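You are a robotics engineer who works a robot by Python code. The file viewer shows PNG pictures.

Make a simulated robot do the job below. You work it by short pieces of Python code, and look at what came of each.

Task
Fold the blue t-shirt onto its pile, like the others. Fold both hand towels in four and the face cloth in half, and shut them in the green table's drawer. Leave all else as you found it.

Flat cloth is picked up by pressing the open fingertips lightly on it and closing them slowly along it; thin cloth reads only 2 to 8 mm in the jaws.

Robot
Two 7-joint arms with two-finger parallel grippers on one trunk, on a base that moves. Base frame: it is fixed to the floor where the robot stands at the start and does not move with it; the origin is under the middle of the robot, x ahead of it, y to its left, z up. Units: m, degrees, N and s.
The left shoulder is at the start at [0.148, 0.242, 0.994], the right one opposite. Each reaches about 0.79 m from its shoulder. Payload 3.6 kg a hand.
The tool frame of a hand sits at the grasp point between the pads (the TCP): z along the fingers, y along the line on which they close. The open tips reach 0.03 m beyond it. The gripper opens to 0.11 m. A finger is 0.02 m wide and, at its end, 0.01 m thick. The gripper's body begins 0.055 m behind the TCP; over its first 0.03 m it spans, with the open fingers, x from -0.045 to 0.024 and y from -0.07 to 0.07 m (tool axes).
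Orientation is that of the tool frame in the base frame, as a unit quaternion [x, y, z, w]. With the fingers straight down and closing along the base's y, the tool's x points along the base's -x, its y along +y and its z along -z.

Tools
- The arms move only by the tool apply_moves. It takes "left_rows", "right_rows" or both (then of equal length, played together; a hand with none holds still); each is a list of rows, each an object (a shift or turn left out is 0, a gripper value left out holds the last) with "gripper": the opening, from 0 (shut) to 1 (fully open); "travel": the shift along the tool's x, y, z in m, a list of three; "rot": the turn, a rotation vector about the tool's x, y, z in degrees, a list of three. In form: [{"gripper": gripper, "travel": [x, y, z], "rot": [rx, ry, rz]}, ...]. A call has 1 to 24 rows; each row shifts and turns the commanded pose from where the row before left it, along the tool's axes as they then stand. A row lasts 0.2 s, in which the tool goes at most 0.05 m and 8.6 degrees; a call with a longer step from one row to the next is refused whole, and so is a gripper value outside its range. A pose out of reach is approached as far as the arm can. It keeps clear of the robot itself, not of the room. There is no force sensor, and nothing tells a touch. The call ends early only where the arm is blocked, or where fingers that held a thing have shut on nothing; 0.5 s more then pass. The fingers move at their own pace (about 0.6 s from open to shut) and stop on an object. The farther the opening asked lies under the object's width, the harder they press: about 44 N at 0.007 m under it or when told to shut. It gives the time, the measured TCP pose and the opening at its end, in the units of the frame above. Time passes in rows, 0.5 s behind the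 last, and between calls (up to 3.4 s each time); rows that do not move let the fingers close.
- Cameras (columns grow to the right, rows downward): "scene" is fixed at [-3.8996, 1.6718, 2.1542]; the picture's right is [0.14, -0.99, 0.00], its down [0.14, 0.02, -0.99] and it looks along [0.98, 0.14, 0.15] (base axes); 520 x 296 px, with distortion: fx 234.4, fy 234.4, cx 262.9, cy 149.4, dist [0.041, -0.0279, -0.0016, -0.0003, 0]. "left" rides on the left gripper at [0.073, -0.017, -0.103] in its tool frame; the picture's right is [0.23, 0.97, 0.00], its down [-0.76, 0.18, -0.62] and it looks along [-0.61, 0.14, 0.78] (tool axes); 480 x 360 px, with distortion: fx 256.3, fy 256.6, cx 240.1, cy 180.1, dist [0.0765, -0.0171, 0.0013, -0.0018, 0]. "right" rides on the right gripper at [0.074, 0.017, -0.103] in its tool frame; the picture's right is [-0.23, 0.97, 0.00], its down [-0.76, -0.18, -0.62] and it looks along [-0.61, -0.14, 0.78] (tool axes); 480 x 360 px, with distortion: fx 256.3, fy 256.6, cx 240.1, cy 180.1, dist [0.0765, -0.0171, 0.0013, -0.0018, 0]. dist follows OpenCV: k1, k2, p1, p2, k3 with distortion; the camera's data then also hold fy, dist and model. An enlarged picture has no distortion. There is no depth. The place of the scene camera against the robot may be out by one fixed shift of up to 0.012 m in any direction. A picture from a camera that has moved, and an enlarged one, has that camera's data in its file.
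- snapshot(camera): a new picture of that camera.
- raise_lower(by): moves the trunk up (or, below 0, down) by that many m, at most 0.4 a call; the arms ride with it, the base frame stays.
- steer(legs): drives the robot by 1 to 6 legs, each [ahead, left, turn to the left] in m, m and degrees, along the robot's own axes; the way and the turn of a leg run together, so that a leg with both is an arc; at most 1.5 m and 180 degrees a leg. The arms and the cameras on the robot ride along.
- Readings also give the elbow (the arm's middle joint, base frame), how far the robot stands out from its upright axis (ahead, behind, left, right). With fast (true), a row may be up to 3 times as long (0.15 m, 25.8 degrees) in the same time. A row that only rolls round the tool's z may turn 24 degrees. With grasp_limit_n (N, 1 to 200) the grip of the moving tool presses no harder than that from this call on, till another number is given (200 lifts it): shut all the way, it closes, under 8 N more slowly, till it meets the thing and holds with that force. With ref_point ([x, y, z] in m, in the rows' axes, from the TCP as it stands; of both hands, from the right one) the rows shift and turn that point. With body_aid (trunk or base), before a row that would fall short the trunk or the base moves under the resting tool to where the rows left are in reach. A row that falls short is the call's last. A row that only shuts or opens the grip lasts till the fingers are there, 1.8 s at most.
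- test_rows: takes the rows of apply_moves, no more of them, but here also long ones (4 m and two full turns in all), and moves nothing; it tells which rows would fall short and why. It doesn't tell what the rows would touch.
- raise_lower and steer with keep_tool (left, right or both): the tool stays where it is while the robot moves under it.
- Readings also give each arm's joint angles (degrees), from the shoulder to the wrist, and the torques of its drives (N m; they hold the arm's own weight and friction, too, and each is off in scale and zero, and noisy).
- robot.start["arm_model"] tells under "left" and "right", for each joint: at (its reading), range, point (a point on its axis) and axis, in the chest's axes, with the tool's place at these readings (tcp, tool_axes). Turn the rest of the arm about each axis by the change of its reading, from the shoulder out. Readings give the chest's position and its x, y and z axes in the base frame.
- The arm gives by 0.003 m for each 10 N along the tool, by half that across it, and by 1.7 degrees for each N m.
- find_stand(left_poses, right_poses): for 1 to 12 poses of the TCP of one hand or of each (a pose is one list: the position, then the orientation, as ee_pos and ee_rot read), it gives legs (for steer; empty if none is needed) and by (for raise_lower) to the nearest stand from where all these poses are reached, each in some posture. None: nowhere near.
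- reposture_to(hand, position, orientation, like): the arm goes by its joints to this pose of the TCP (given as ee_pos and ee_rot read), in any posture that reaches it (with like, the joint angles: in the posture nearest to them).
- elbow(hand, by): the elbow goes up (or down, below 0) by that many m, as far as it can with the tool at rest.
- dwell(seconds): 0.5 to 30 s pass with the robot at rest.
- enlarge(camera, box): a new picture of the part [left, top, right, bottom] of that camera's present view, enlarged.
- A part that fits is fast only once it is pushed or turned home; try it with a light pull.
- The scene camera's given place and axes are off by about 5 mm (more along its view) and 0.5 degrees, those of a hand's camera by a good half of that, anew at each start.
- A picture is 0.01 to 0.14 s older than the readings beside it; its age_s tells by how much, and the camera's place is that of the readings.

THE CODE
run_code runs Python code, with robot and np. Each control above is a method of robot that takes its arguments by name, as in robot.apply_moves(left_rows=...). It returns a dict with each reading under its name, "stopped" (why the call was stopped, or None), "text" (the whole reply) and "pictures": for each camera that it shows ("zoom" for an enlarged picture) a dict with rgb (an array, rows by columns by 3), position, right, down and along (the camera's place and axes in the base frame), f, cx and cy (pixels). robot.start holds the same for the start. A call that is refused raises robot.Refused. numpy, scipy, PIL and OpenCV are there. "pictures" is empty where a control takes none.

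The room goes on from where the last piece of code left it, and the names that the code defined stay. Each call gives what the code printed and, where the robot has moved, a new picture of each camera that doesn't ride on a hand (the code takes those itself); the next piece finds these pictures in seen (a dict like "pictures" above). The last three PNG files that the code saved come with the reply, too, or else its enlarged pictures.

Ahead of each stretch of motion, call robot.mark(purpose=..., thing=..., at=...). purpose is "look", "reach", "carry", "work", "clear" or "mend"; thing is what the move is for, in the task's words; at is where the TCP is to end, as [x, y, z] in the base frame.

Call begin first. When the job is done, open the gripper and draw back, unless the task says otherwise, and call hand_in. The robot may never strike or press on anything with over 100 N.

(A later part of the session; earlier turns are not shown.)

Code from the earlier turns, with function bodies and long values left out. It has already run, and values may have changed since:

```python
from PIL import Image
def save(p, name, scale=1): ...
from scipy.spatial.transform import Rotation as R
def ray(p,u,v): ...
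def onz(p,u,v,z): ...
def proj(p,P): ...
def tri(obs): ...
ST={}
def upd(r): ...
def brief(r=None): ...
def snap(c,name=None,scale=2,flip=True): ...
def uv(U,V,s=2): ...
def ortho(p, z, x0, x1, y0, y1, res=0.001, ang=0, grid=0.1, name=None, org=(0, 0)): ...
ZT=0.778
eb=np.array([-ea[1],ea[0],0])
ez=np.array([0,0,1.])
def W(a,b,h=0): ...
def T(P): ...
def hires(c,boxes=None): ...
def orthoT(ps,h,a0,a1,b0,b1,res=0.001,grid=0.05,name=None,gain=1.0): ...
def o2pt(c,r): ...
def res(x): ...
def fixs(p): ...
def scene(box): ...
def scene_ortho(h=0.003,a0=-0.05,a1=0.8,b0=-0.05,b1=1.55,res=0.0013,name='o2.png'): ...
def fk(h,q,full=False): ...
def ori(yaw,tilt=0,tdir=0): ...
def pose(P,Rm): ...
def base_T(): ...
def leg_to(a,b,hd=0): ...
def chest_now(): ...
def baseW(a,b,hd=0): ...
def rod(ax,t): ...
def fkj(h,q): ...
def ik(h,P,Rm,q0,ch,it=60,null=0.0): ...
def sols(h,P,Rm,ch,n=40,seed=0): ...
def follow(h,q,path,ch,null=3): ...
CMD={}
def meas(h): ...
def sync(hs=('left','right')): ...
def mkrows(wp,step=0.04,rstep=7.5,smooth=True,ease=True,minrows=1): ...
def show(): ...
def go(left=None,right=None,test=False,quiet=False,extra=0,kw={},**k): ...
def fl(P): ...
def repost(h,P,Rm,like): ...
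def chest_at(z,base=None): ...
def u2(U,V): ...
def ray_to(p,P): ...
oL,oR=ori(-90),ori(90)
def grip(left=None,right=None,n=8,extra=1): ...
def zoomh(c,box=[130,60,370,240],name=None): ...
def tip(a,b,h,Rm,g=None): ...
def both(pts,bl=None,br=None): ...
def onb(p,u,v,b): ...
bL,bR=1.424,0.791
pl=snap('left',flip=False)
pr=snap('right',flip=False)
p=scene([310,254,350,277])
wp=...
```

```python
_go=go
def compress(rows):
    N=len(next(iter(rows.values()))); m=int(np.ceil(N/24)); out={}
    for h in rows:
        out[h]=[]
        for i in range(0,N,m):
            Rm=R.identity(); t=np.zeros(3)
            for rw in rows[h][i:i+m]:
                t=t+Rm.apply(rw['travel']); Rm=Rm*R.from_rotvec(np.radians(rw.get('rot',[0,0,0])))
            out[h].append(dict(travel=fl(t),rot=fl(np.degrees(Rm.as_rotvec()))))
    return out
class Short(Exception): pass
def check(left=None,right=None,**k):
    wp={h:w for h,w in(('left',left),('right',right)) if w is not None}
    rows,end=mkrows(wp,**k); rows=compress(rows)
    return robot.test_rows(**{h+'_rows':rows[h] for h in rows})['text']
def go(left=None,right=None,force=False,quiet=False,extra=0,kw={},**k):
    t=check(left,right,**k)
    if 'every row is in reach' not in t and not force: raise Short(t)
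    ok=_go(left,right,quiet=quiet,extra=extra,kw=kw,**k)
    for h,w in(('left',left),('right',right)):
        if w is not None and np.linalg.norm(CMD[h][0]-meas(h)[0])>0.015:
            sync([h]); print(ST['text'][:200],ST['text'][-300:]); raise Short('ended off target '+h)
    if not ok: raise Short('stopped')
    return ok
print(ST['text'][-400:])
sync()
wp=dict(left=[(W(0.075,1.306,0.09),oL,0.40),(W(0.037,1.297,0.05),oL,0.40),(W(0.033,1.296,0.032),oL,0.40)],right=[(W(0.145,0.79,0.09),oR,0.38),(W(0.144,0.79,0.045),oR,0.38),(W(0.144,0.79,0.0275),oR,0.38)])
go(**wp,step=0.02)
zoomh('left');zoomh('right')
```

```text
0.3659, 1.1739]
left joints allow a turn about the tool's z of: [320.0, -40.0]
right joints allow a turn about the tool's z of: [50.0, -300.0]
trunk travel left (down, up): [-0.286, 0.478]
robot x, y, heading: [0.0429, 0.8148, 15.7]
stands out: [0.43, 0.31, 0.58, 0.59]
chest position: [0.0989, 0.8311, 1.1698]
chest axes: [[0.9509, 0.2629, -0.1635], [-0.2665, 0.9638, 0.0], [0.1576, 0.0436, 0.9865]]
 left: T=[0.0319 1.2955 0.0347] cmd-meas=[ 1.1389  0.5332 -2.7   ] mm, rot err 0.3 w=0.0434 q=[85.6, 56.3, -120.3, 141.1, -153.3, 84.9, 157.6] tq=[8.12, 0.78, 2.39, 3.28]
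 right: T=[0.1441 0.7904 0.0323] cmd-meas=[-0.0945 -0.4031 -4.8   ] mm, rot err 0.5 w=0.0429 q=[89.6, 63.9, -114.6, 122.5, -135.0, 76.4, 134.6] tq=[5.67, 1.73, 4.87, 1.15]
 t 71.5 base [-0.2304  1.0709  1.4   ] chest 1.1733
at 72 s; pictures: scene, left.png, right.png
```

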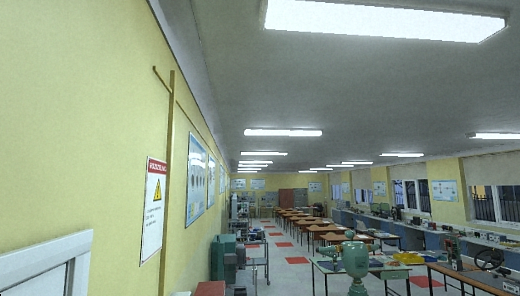

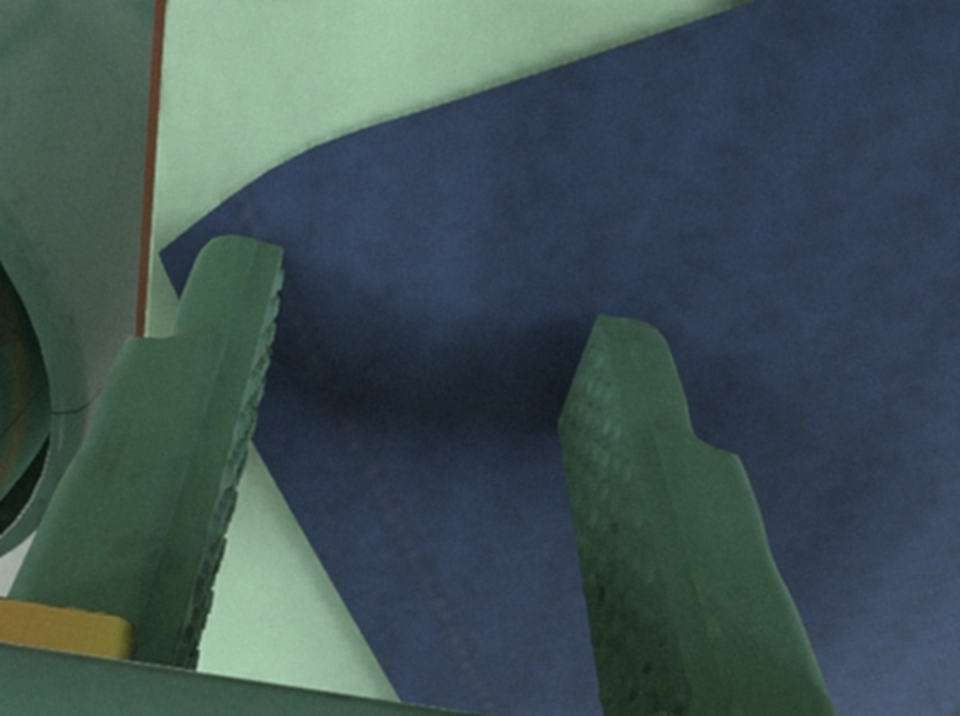

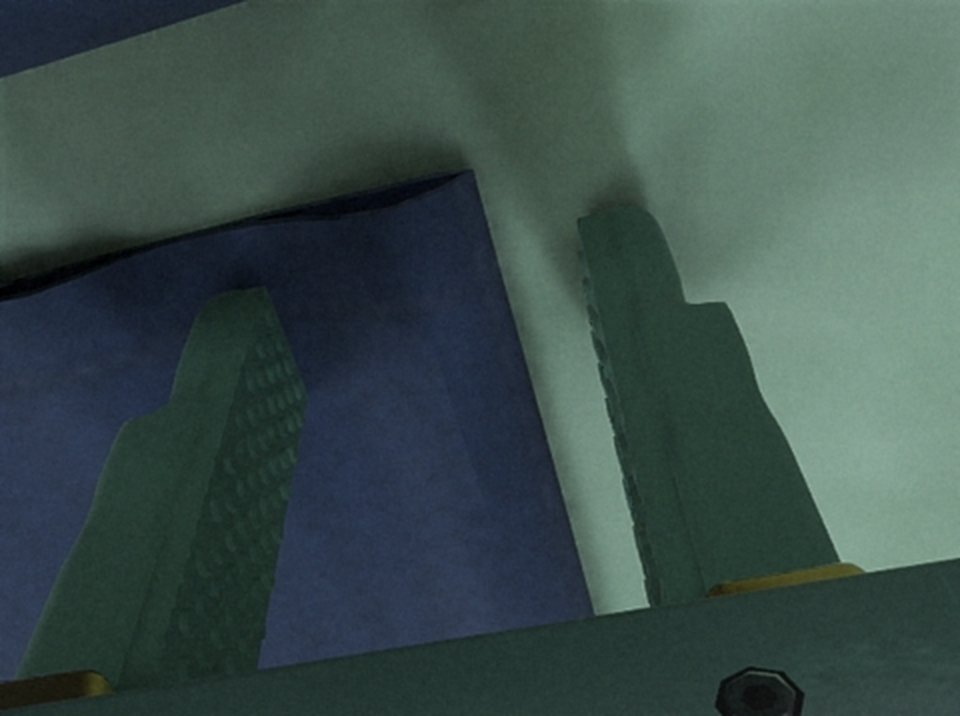

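```python
grip(0,0,n=5,extra=0)
zoomh('left');zoomh('right')
```

```text
left: T=[0.0318 1.2953 0.0348] cmd-meas=[ 1.188   0.7271 -2.8   ] mm, rot err 0.5 w=0.0032 q=[85.6, 56.3, -120.3, 141.4, -153.5, 85.1, 157.3] tq=[8.59, 0.39, 2.64, 2.46]
 right: T=[0.1449 0.7907 0.0324] cmd-meas=[-0.8957 -0.7161 -4.9   ] mm, rot err 0.5 w=0.0026 q=[89.7, 63.8, -114.4, 122.5, -135.0, 76.8, 134.4] tq=[5.38, 1.51, 4.75, 1.61]
 t 74.1 base [-0.2304  1.071   1.5   ] chest 1.1729
at 74 s; pictures: scene, left.png, right.png
```

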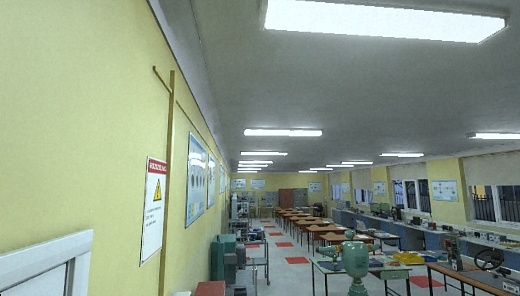

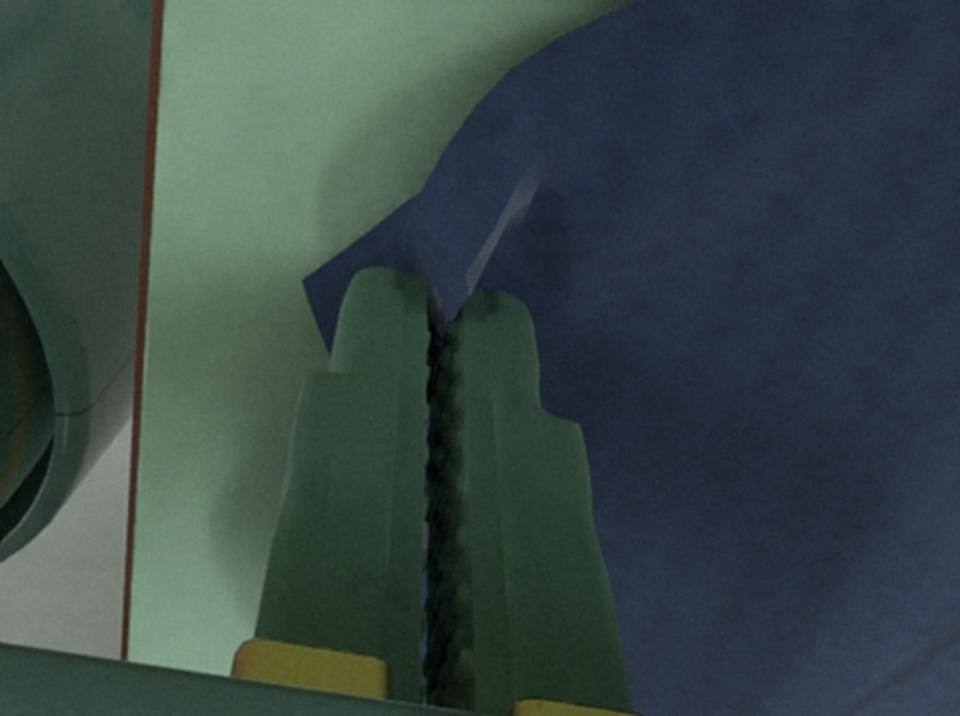

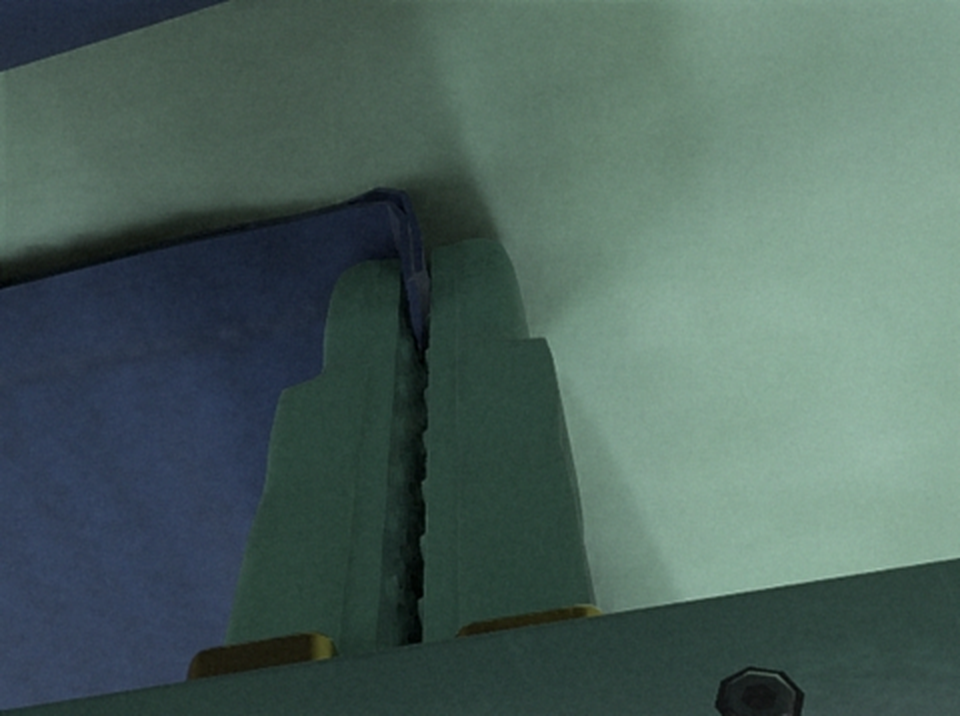

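```python
robot.mark(purpose='work',thing='blue t-shirt',at=fl(W(0.38,1.298,0.06)))
Lw=[tip(a,1.298,h,ori(-90,t)) for a,h,t in [(0.045,0.03,0),(0.09,0.085,0),(0.155,0.14,-3),(0.24,0.155,-8),(0.325,0.105,-12),(0.372,0.045,-15)]]
Rw=[tip(a,0.788,h,ori(90,t)) for a,h,t in [(0.147,0.015,0),(0.158,0.036,-3),(0.18,0.057,-8),(0.215,0.066,-15),(0.25,0.052,-22),(0.268,0.032,-27)]]
go(left=Lw,right=Rw,step=0.025)
pl=snap('left',flip=False);pr=snap('right',flip=False)
p=scene([305,240,385,285]); save(p,'z.png',2)
```

```text
left: T=[0.3791 1.2962 0.0732] cmd-meas=[0.7102 1.7793 0.7778] mm, rot err 0.3 w=0.003 q=[89.4, 4.7, -112.1, 17.2, -102.3, 107.5, 65.5] tq=[26.75, -0.43, 1.97, -3.25]
 right: T=[0.2822 0.7883 0.0582] cmd-meas=[-0.569  -0.2621  0.5302] mm, rot err 0.2 w=0.0026 q=[93.9, 33.4, -115.1, 62.6, -101.3, 105.6, 82.4] tq=[16.66, 1.07, 7.19, -0.87]
 t 78.8 base [-0.2304  1.071   1.5   ] chest 1.1729
pic 16 left [0.5692 1.2569 0.9547]
pic 17 right [0.6572 0.6022 0.9354]
at 79 s; pictures: scene, left.png, right.png, z.png
```

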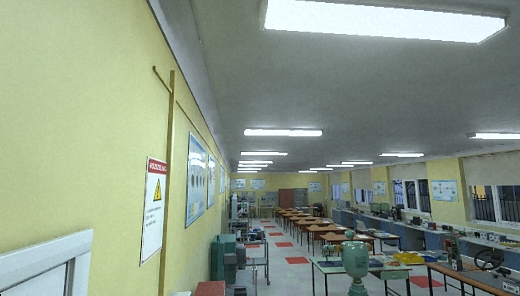

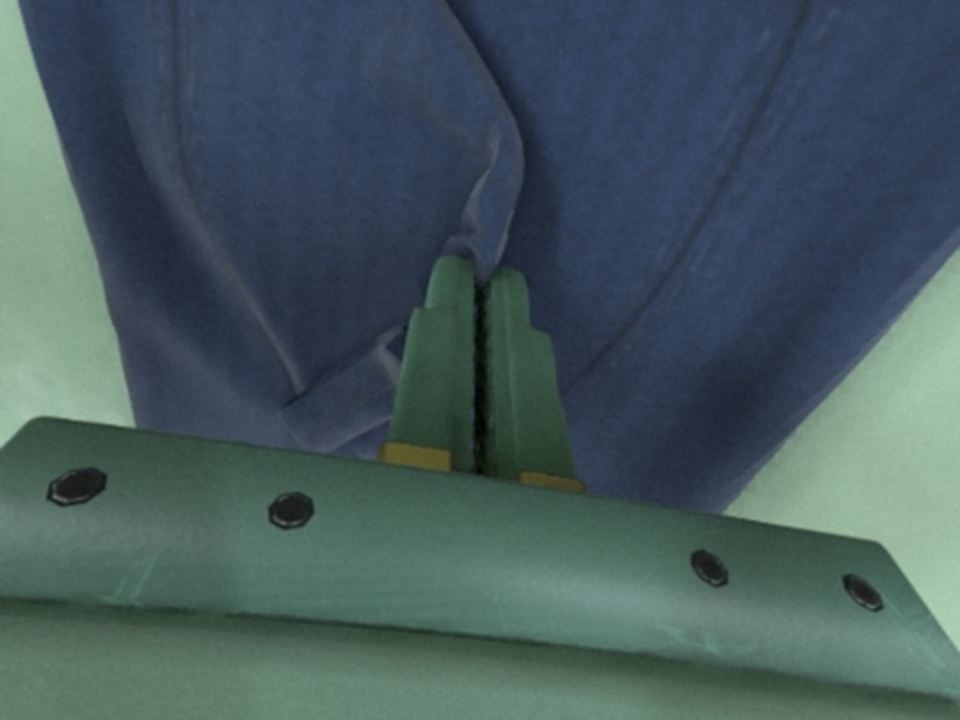

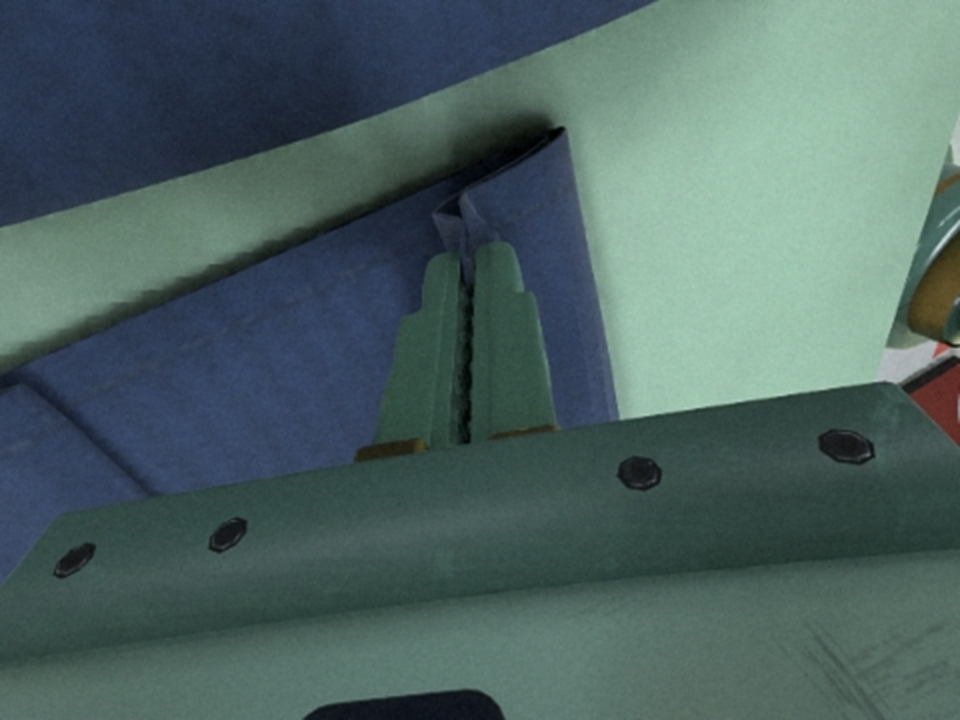

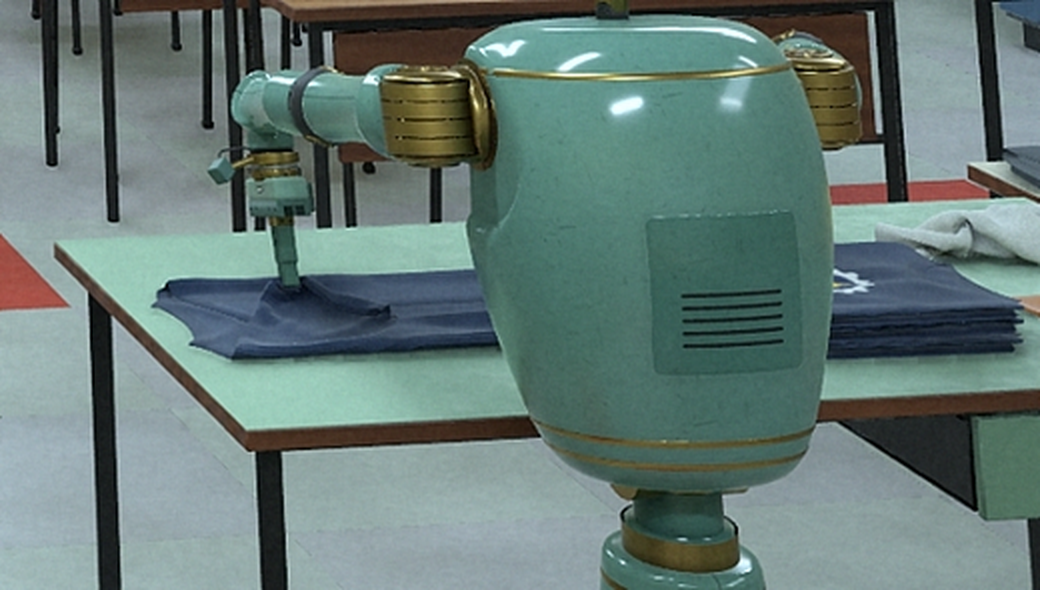

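```python
print('left cam near edge',[T(onz(pl,*u2(*p),ZT+0.007)) for p in[(20,2),(75,190),(115,330),(135,428)]],'far',[T(onz(pl,*u2(*p),ZT+0.012)) for p in[(958,235),(727,510)]])
print('right cam near edge',[T(onz(pr,*u2(*p),ZT+0.007)) for p in[(565,128),(618,418)]],'far flap edge',[T(onz(pr,*u2(*p),ZT+0.008)) for p in[(20,383),(148,495)]])
p=scene([310,254,350,277]); orthoT(p,0.005,0.1,0.6,0.9,1.55,res=0.0008,name='o3.png')
```

```text
left cam near edge [array([0.1955, 1.317 , 0.007 ]), array([0.1957, 1.2535, 0.007 ]), array([0.1964, 1.1824, 0.007 ]), array([0.1929, 1.1099, 0.007 ])] far [array([0.4882, 1.3369, 0.012 ]), array([0.492 , 1.2117, 0.012 ])]
right cam near edge [array([0.2186, 0.7638, 0.007 ]), array([0.2087, 0.9035, 0.007 ])] far flap edge [array([0.3837, 0.7728, 0.008 ]), array([0.382 , 0.8202, 0.008 ])]
at 79 s; pictures: o3.png
```

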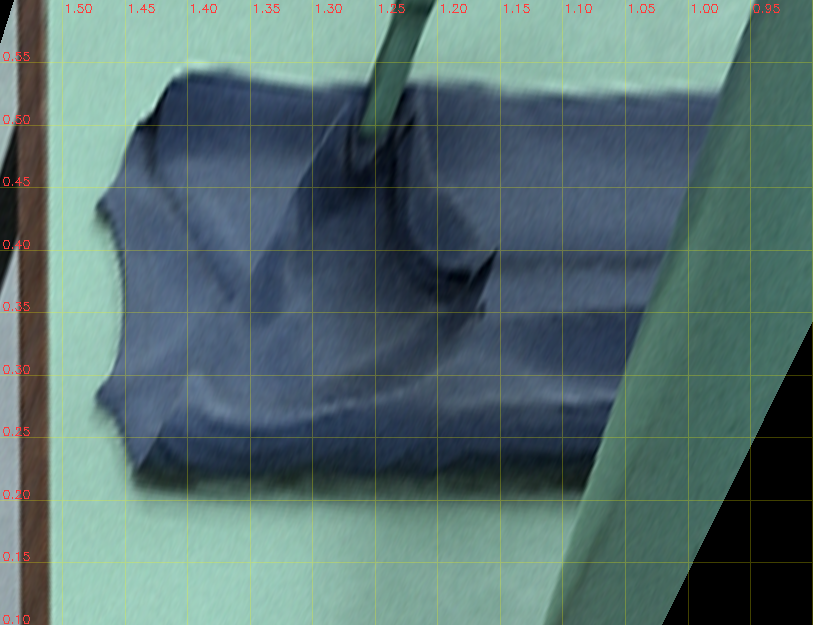

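```python
go(left=[tip(0.395,1.298,0.036,ori(-90,-6)),tip(0.405,1.298,0.022,ori(-90,-2))],right=[tip(0.274,0.788,0.025,ori(90,-27)),tip(0.279,0.788,0.017,ori(90,-27))],step=0.015)
robot.mark(purpose='clear',thing='blue t-shirt',at=fl(W(0.40,1.30,0.16)))
grip(0.25,0.25,n=1,extra=0)
go(left=[tip(0.43,1.298,0.024,ori(-90,6)),tip(0.445,1.298,0.05,ori(-90,10)),tip(0.40,1.33,0.16,ori(-90,8),0.4)],right=[tip(0.305,0.788,0.016,ori(90,-18)),tip(0.325,0.788,0.04,ori(90,-10)),tip(0.33,0.77,0.17,ori(90,0),0.4)],step=0.03)
pl=snap('left',flip=False);pr=snap('right',flip=False)
p=scene([305,240,385,285]); save(p,'z.png',2)
```

```text
left: T=[0.4062 1.2962 0.0503] cmd-meas=[-0.1228  1.8325  1.6817] mm, rot err 0.7 w=0.003 q=[89.1, 11.7, -107.8, 32.1, -102.7, 87.4, 82.6] tq=[26.08, -0.84, 3.36, -2.34]
 right: T=[0.293  0.7881 0.0433] cmd-meas=[-0.3614 -0.11    0.4302] mm, rot err 0.2 w=0.0026 q=[91.6, 30.1, -115.3, 55.6, -100.7, 105.6, 79.0] tq=[15.74, 1.25, 6.32, -1.15]
 t 80.3 base [-0.2304  1.0709  1.5   ] chest 1.1725
 left: T=[0.4066 1.2962 0.0506] cmd-meas=[-0.5352  1.8337  1.3817] mm, rot err 0.4 w=0.027 q=[89.3, 12.4, -107.7, 33.4, -102.9, 86.7, 83.6] tq=[25.79, -0.09, 3.53, -1.93]
 right: T=[0.2926 0.7881 0.0436] cmd-meas=[ 0.0509 -0.1112  0.1302] mm, rot err 0.2 w=0.0275 q=[91.6, 30.2, -115.3, 55.8, -100.7, 105.6, 79.1] tq=[16.42, 0.32, 6.74, -1.37]
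 t 80.8 base [-0.2304  1.071   1.5   ] chest 1.1725
 left: T=[0.3965 1.3289 0.1883] cmd-meas=[-0.6887  1.0625  1.408 ] mm, rot err 0.5 w=0.0451 q=[107.2, 31.6, -107.9, 68.0, -108.1, 87.4, 98.2] tq=[24.18, -0.75, 6.73, -2.63]
 right: T=[0.3305 0.7711 0.1999] cmd-meas=[-0.4529 -1.0981  0.1   ] mm, rot err 0.5 w=0.0426 q=[111.3, 47.5, -108.7, 84.8, -110.9, 97.8, 96.6] tq=[14.46, -1.44, 9.19, -1.11]
 t 83.5 base [-0.2304  1.071   1.5   ] chest 1.1725
pic 18 left [0.539  1.2835 1.0658]
pic 19 right [0.6619 0.5858 1.0807]
at 83 s; pictures: scene, left.png, right.png, z.png
```

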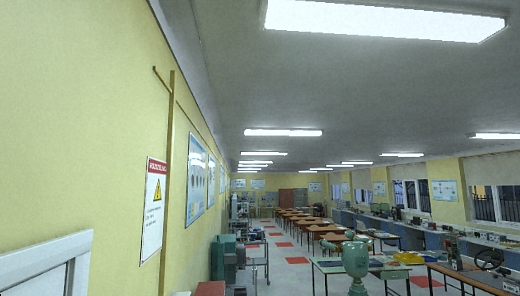

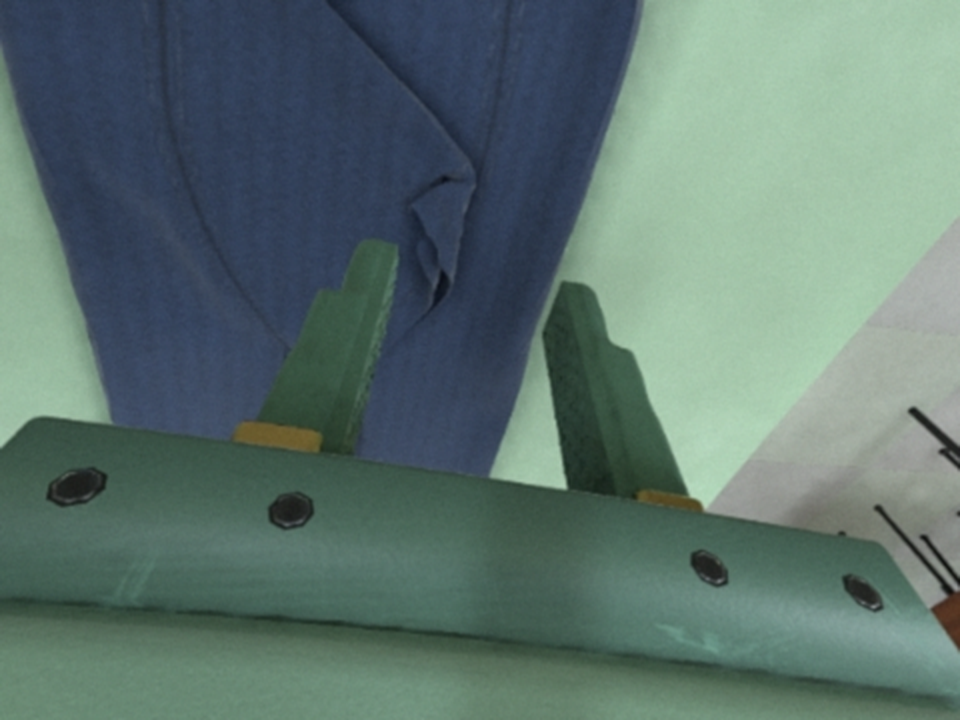

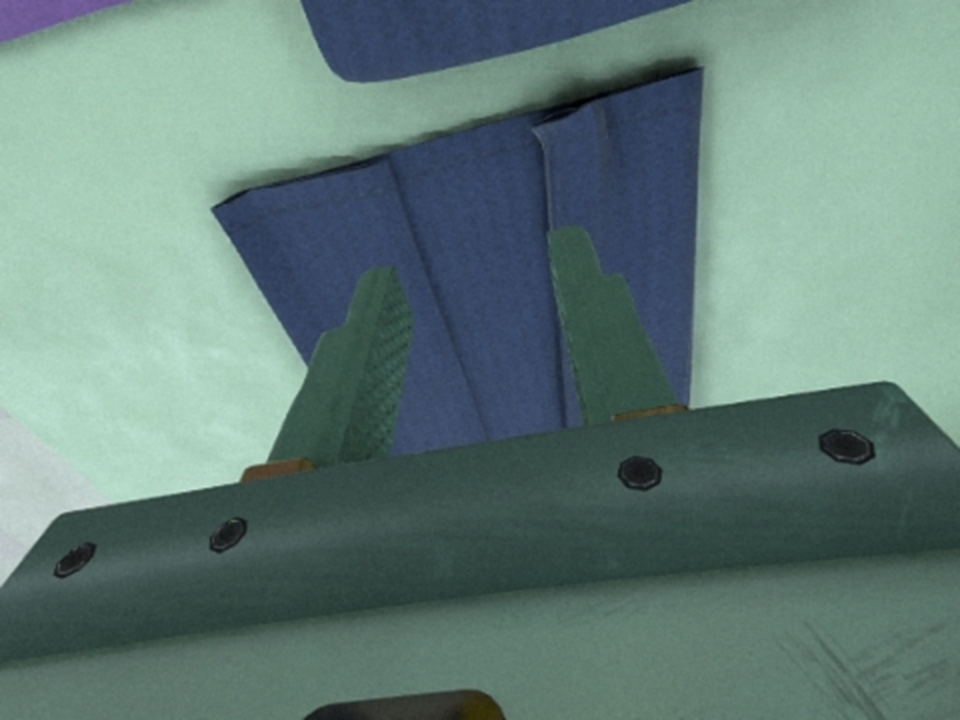

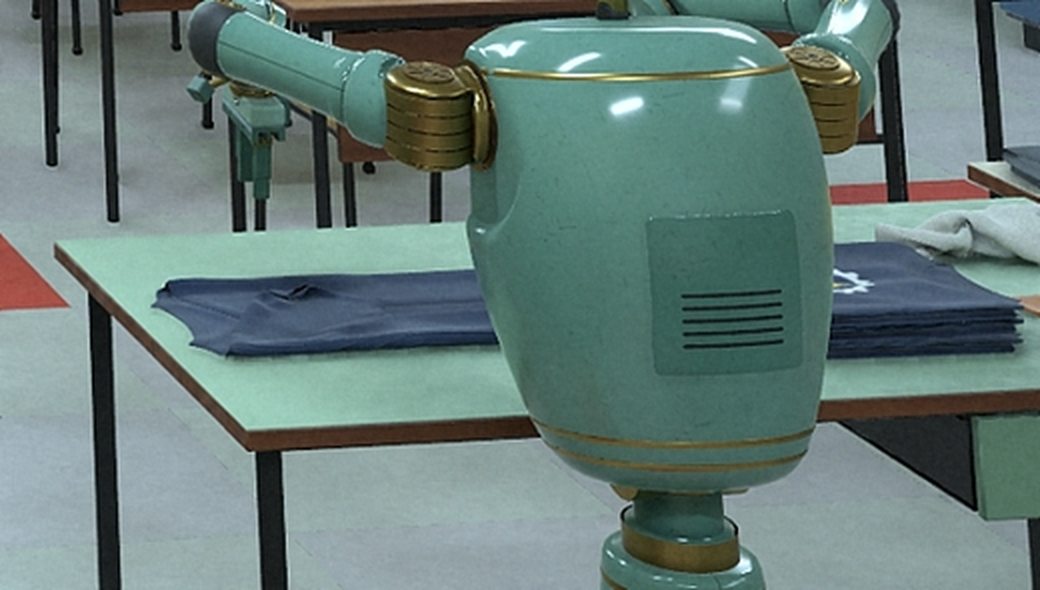

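```python
a=orthoT(pl,0.007,0.1,0.6,1.0,1.5,res=0.001); b=orthoT(pr,0.007,0.1,0.6,0.65,1.15,res=0.001)
Image.fromarray(np.hstack([a,b])).save('o1.png')
p=scene([310,254,350,277]); orthoT(p,0.005,0.1,0.6,0.9,1.55,res=0.0008,name='o3.png')
print([T(onz(pr,*u2(*p),ZT+0.008)) for p in[(702,68),(212,208),(690,400)]])
```

```text
[array([0.2165, 0.768 , 0.008 ]), array([0.4908, 0.7776, 0.008 ]), array([0.2165, 0.9961, 0.008 ])]
at 83 s; pictures: o1.png, o3.png
```

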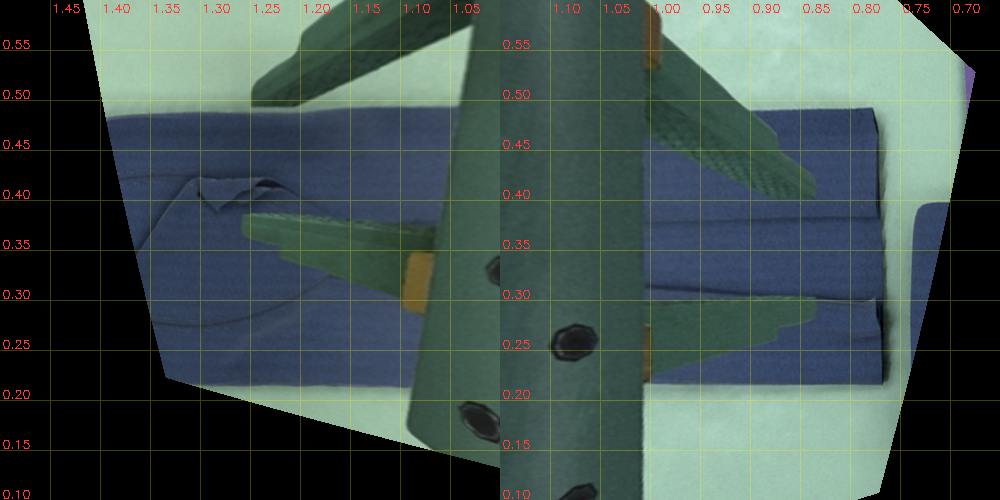

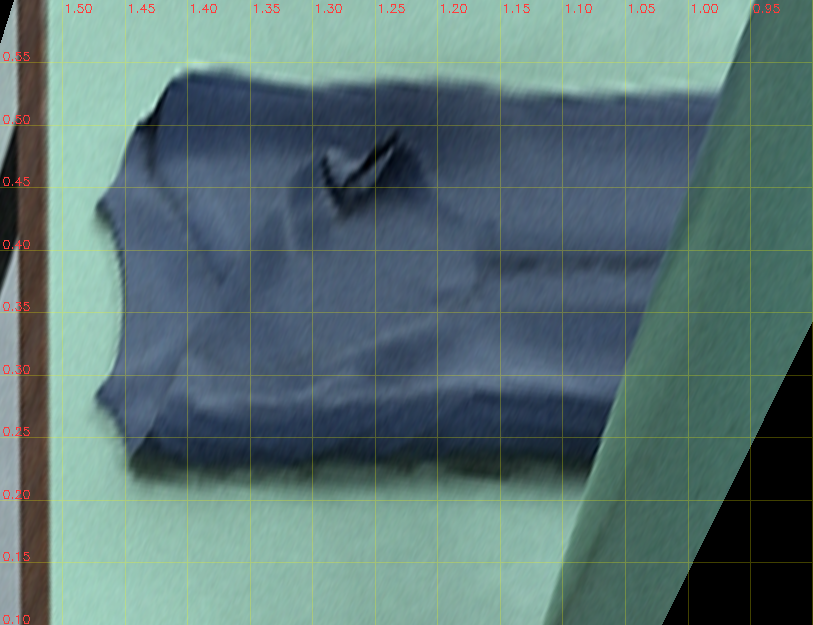

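```python
robot.mark(purpose='work',thing='blue t-shirt',at=fl(W(0.143,1.39,0.036)))
go(left=[(W(0.26,1.385,0.11),oL,0.15),(W(0.238,1.39,0.06),oL,0.15),(W(0.238,1.39,0.036),oL,0.15)],right=[(W(0.255,0.81,0.11),oR,0.15),(W(0.238,0.815,0.058),oR,0.15),(W(0.238,0.815,0.032),oR,0.15)],step=0.03)
zoomh('left',[60,0,420,270]);zoomh('right',[60,0,420,270])
```

```text
left: T=[0.2379 1.3891 0.0373] cmd-meas=[ 0.0791  0.9209 -1.3   ] mm, rot err 0.2 w=0.0162 q=[94.4, 53.2, -114.5, 98.3, -117.9, 73.4, 115.8] tq=[14.54, -0.45, 4.63, 0.64]
 right: T=[0.2381 0.8154 0.0337] cmd-meas=[-0.1004 -0.4067 -1.7   ] mm, rot err 0.3 w=0.0155 q=[91.2, 50.1, -111.0, 102.3, -123.6, 76.6, 125.5] tq=[9.61, 0.64, 6.93, 1.05]
 t 85.8 base [-0.2304  1.0709  1.5   ] chest 1.1735
at 86 s; pictures: scene, left.png, right.png
```

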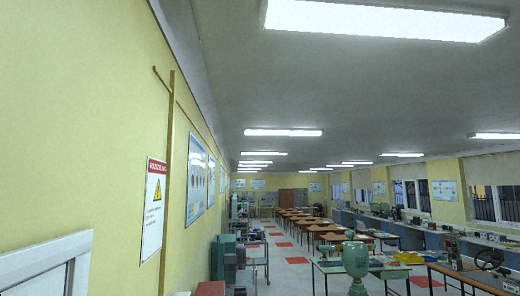

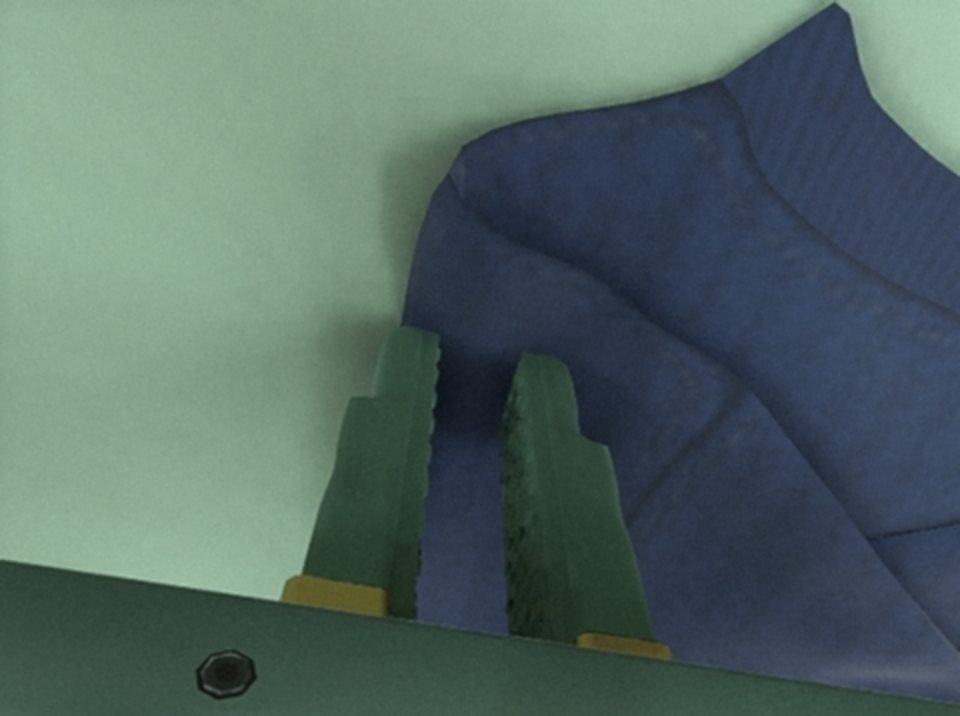

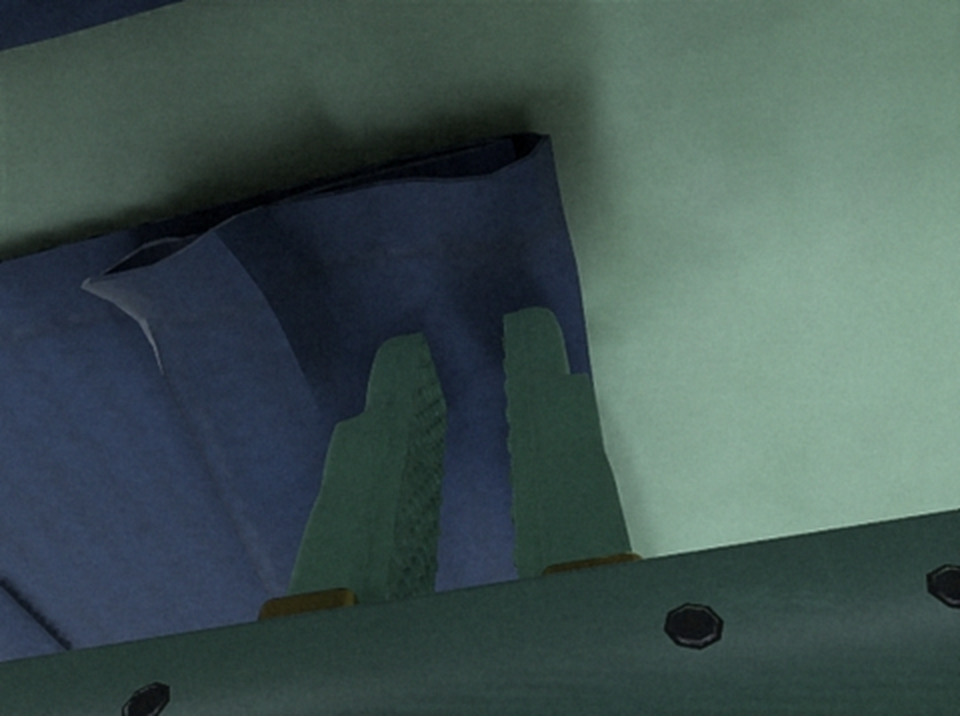

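```python
go(left=[(W(0.208,1.39,0.0355),)],right=[(W(0.208,0.815,0.032),)],step=0.012)
zoomh('left',[60,0,420,270]);zoomh('right',[60,0,420,270])
```

```text
left: T=[0.2095 1.3884 0.0368] cmd-meas=[-1.4938  1.5673 -1.3   ] mm, rot err 0.5 w=0.0162 q=[94.4, 57.2, -115.1, 105.6, -121.8, 73.5, 119.9] tq=[12.36, 0.54, 4.11, 0.75]
 right: T=[0.209  0.8161 0.0339] cmd-meas=[-0.9736 -1.072  -1.9   ] mm, rot err 0.5 w=0.0155 q=[90.8, 53.5, -111.6, 109.6, -127.5, 76.9, 130.1] tq=[8.62, 1.58, 5.85, 1.59]
 t 87.1 base [-0.2303  1.071   1.5   ] chest 1.1733
at 87 s; pictures: scene, left.png, right.png
```

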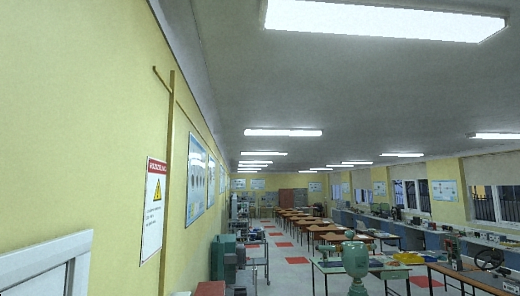

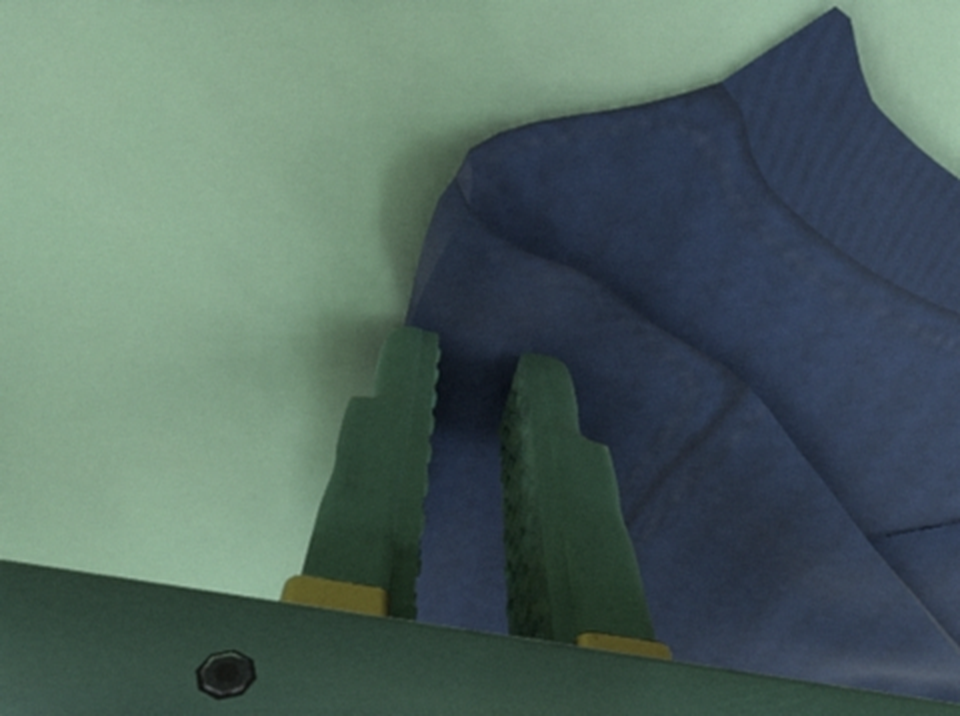

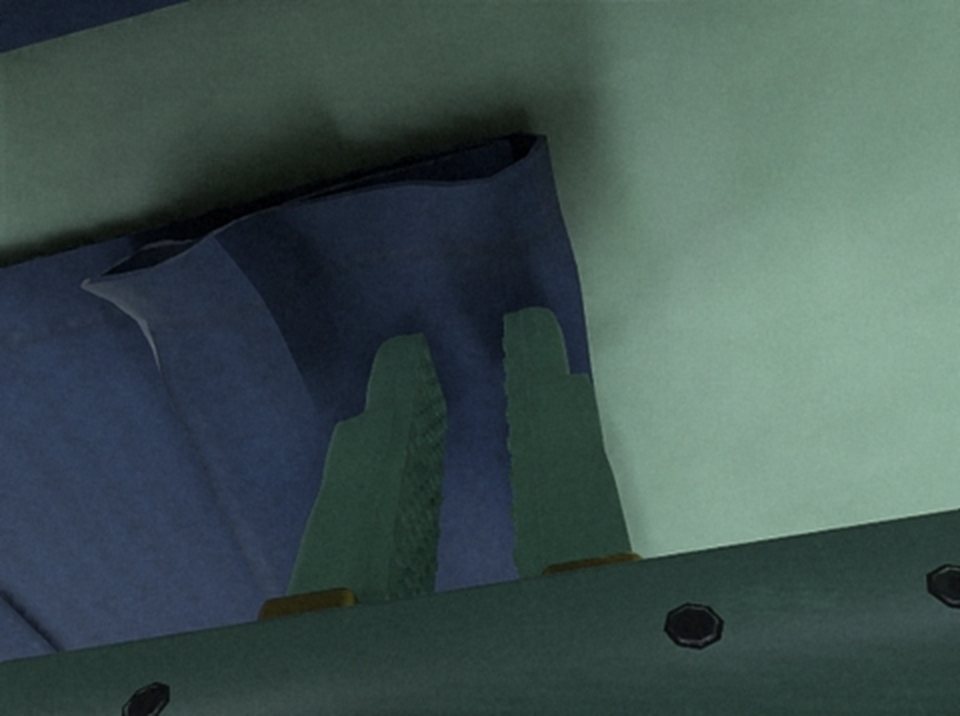

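```python
go(left=[(W(0.146,1.40,0.0355),)],right=[(W(0.146,0.825,0.032),)],step=0.02)
def O(yaw,ta=0,tb=0):
    """fingers lean ta deg toward +a and tb deg toward +b"""
    return R.from_rotvec(np.cross(-ez,eb)*np.radians(tb))*ori(yaw,ta)
z=ST['chest position'][2]
c1=chest_at(z,baseW(-0.225,0.82,0)); c2=chest_at(z,baseW(-0.225,0.59,0))
for h,a,yw,ta in(('left',0.15,-180,0),('right',0.375,180,8)):
    q=np.array(ST[h+'_joint angles'])
    sh=-0.25
    p0=meas(h); 
    path=[(p0[0]+eb*sh+ez*0.15,p0[1]),(W(a,0.85 if h=='left' else 0.75,0.2),O(yw*0.8,ta)),(W(a,0.80,0.03),O(yw,ta)),tip(a,0.75,0.2,O(yw,ta,10))[:2]]
    q,e,el=ik(h,*path[0],q,c1)
    f=follow(h,q,path,c1); print(h); [print('  ',x) for x in f]
    q=f[-1][1]
    f=follow(h,q,[tip(a,0.52,0.2,O(yw,ta,10))[:2],tip(a,0.42,0.06,O(yw,ta,30))[:2]],c2); [print('  ',x) for x in f]
```

```text
left: T=[0.1475 1.3983 0.0372] cmd-meas=[-1.5297  1.6645 -1.7   ] mm, rot err 0.5 w=0.0162 q=[95.3, 66.0, -119.0, 118.4, -128.8, 73.2, 125.6] tq=[9.4, 0.13, 3.51, 0.62]
 right: T=[0.1477 0.8255 0.0346] cmd-meas=[-1.7115 -0.4878 -2.6   ] mm, rot err 0.5 w=0.0155 q=[90.4, 57.5, -114.9, 122.8, -135.5, 78.1, 140.4] tq=[6.72, 1.46, 5.59, 2.03]
 t 88.5 base [-0.2303  1.071   1.5   ] chest 1.1733
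left
   (0.0, array([ 109.,   19., -100.,  117., -113.,   95.,  104.]), array([0.15, 1.14, 0.44]))
   (0.0, array([  93.,    5., -116.,  100., -124.,   77.,   77.]), array([0.16, 1.06, 0.34]))
   (0.0, array([ 117.,   -7., -102.,   92., -103.,  103.,   62.]), array([0.15, 0.99, 0.48]))
   (0.126, array([  72.,  -17.,  -85.,   75., -162.,  145.,   32.]), array([0.11, 0.71, 0.26]))
right
   (0.0, array([ 108.,   13., -105.,   70., -111.,   90.,   65.]), array([0.16, 0.53, 0.43]))
   (0.0, array([  88.,   -1., -109.,   49., -114.,   75.,   33.]), array([0.16, 0.61, 0.32]))
   (0.0, array([ 108.,   20., -100.,   76., -106.,   86.,   30.]), array([0.15, 0.5 , 0.43]))
   (0.0, array([ 83.,  40., -90.,  74., -94.,  63.,  11.]), array([0.1 , 0.17, 0.32]))
at 88 s; pictures: scene
```

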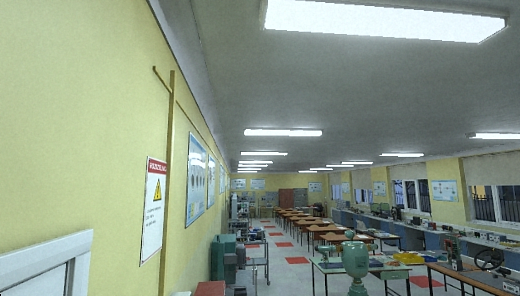

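```python
show()
z=ST['chest position'][2]
c1=chest_at(z,baseW(-0.225,0.82,0))
for bb,tb in((0.55,30),(0.52,25),(0.50,30),(0.55,15)):
  c2=chest_at(z,baseW(-0.225,bb,0)); print('stand',bb,'tilt',tb)
  for h,a,yw,ta,q in(('left',0.15,-180,0,[117,-7,-102,92,-103,103,62]),('right',0.375,180,8,[108,20,-100,76,-106,86,30])):
    f=follow(h,np.array(q,float),[tip(a,0.75-(0.82-bb),0.2,O(yw,ta,10))[:2],tip(a,0.42,0.06,O(yw,ta,tb))[:2]],c2); print('  ',h,f[-1])
```

```text
left: T=[0.1475 1.3983 0.0372] cmd-meas=[-1.5297  1.6645 -1.7   ] mm, rot err 0.5 w=0.0162 q=[95.3, 66.0, -119.0, 118.4, -128.8, 73.2, 125.6] tq=[9.4, 0.13, 3.51, 0.62]
 right: T=[0.1477 0.8255 0.0346] cmd-meas=[-1.7115 -0.4878 -2.6   ] mm, rot err 0.5 w=0.0155 q=[90.4, 57.5, -114.9, 122.8, -135.5, 78.1, 140.4] tq=[6.72, 1.46, 5.59, 2.03]
 t 88.5 base [-0.2303  1.071   1.5   ] chest 1.1733
stand 0.55 tilt 30
   left (0.048, array([  80.,  -21.,  -94.,   68., -162.,  140.,   36.]), array([0.12, 0.65, 0.3 ]))
   right (0.0, array([ 83.,  35., -90.,  75., -96.,  62.,  17.]), array([0.11, 0.15, 0.32]))
stand 0.52 tilt 25
   left (0.083, array([  74.,  -19.,  -89.,   69., -162.,  149.,   27.]), array([0.11, 0.63, 0.27]))
   right (0.0, array([  86.,   30.,  -94.,   75., -102.,   63.,   25.]), array([0.13, 0.15, 0.33]))
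stand 0.5 tilt 30
   left (0.083, array([  76.,  -19.,  -92.,   68., -162.,  154.,   24.]), array([0.11, 0.61, 0.28]))
   right (0.0, array([ 83.,  29., -91.,  74., -99.,  61.,  23.]), array([0.13, 0.13, 0.31]))
stand 0.55 tilt 15
   left (0.003, array([  78.,  -21.,  -91.,   67., -157.,  129.,   42.]), array([0.12, 0.65, 0.29]))
   right (0.0, array([  91.,   30.,  -99.,   76., -108.,   69.,   27.]), array([0.13, 0.18, 0.35]))
at 88 s; pictures: none, as the robot has not moved
```

```python
robot.mark(purpose='reach',thing='blue t-shirt',at=fl(W(0.15,0.80,0.035)))
wp=dict(left=[(W(0.15,1.395,0.09),oL,0.2),(W(0.165,1.25,0.16),O(-130),0.3),(W(0.15,1.06,0.16),O(-180),0.42)],
        right=[(W(0.15,0.83,0.09),oR,0.2),(W(0.30,0.90,0.16),O(130,4),0.3),(W(0.372,1.05,0.16),O(180,8),0.42)])
print(check(**wp))
go(**wp)
r=upd(robot.steer(legs=[leg_to(-0.225,0.825,0)])); print(r['stopped']); sync(); show()
pl=snap('left',flip=False);pr=snap('right',flip=False)
a=orthoT(pl,0.007,0.05,0.5,0.55,1.05,res=0.001); b=orthoT(pr,0.007,0.05,0.5,0.55,1.05,res=0.001)
Image.fromarray(np.hstack([a,b])).save('o1.png')
```

```text
every row is in reach
 left: T=[0.1499 1.0599 0.1602] cmd-meas=[ 0.1147  0.0826 -0.2   ] mm, rot err 0.6 w=0.0448 q=[108.6, 8.0, -106.7, 107.3, -109.9, 85.9, 70.6] tq=[18.07, 0.48, 7.25, -1.0]
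 right: T=[0.3721 1.0504 0.1588] cmd-meas=[-0.1429 -0.4054  1.2   ] mm, rot err 0.2 w=0.0451 q=[104.7, 5.9, -109.5, 63.2, -108.0, 85.0, 33.4] tq=[17.12, 0.14, 8.28, -1.61]
 t 92.1 base [-0.2304  1.071   1.5   ] chest 1.1723
None
 left: T=[0.1535 0.8028 0.1604] cmd-meas=[0. 0. 0.] mm, rot err 0.0 w=0.0448 q=[108.6, 8.1, -106.7, 107.4, -109.9, 85.8, 70.8] tq=[18.39, 0.08, 7.35, -1.01]
 right: T=[0.3758 0.7867 0.159 ] cmd-meas=[0. 0. 0.] mm, rot err 0.0 w=0.0451 q=[104.7, 5.9, -109.4, 63.3, -108.0, 84.9, 33.6] tq=[16.95, 0.44, 7.85, -1.72]
 t 94.5 base [-0.2281  0.8282 -0.9   ] chest 1.1724
pic 20 left [0.5488 0.6826 1.0406]
pic 21 right [0.7606 0.6829 1.0487]
at 94 s; pictures: scene, left.png, right.png, o1.png
```

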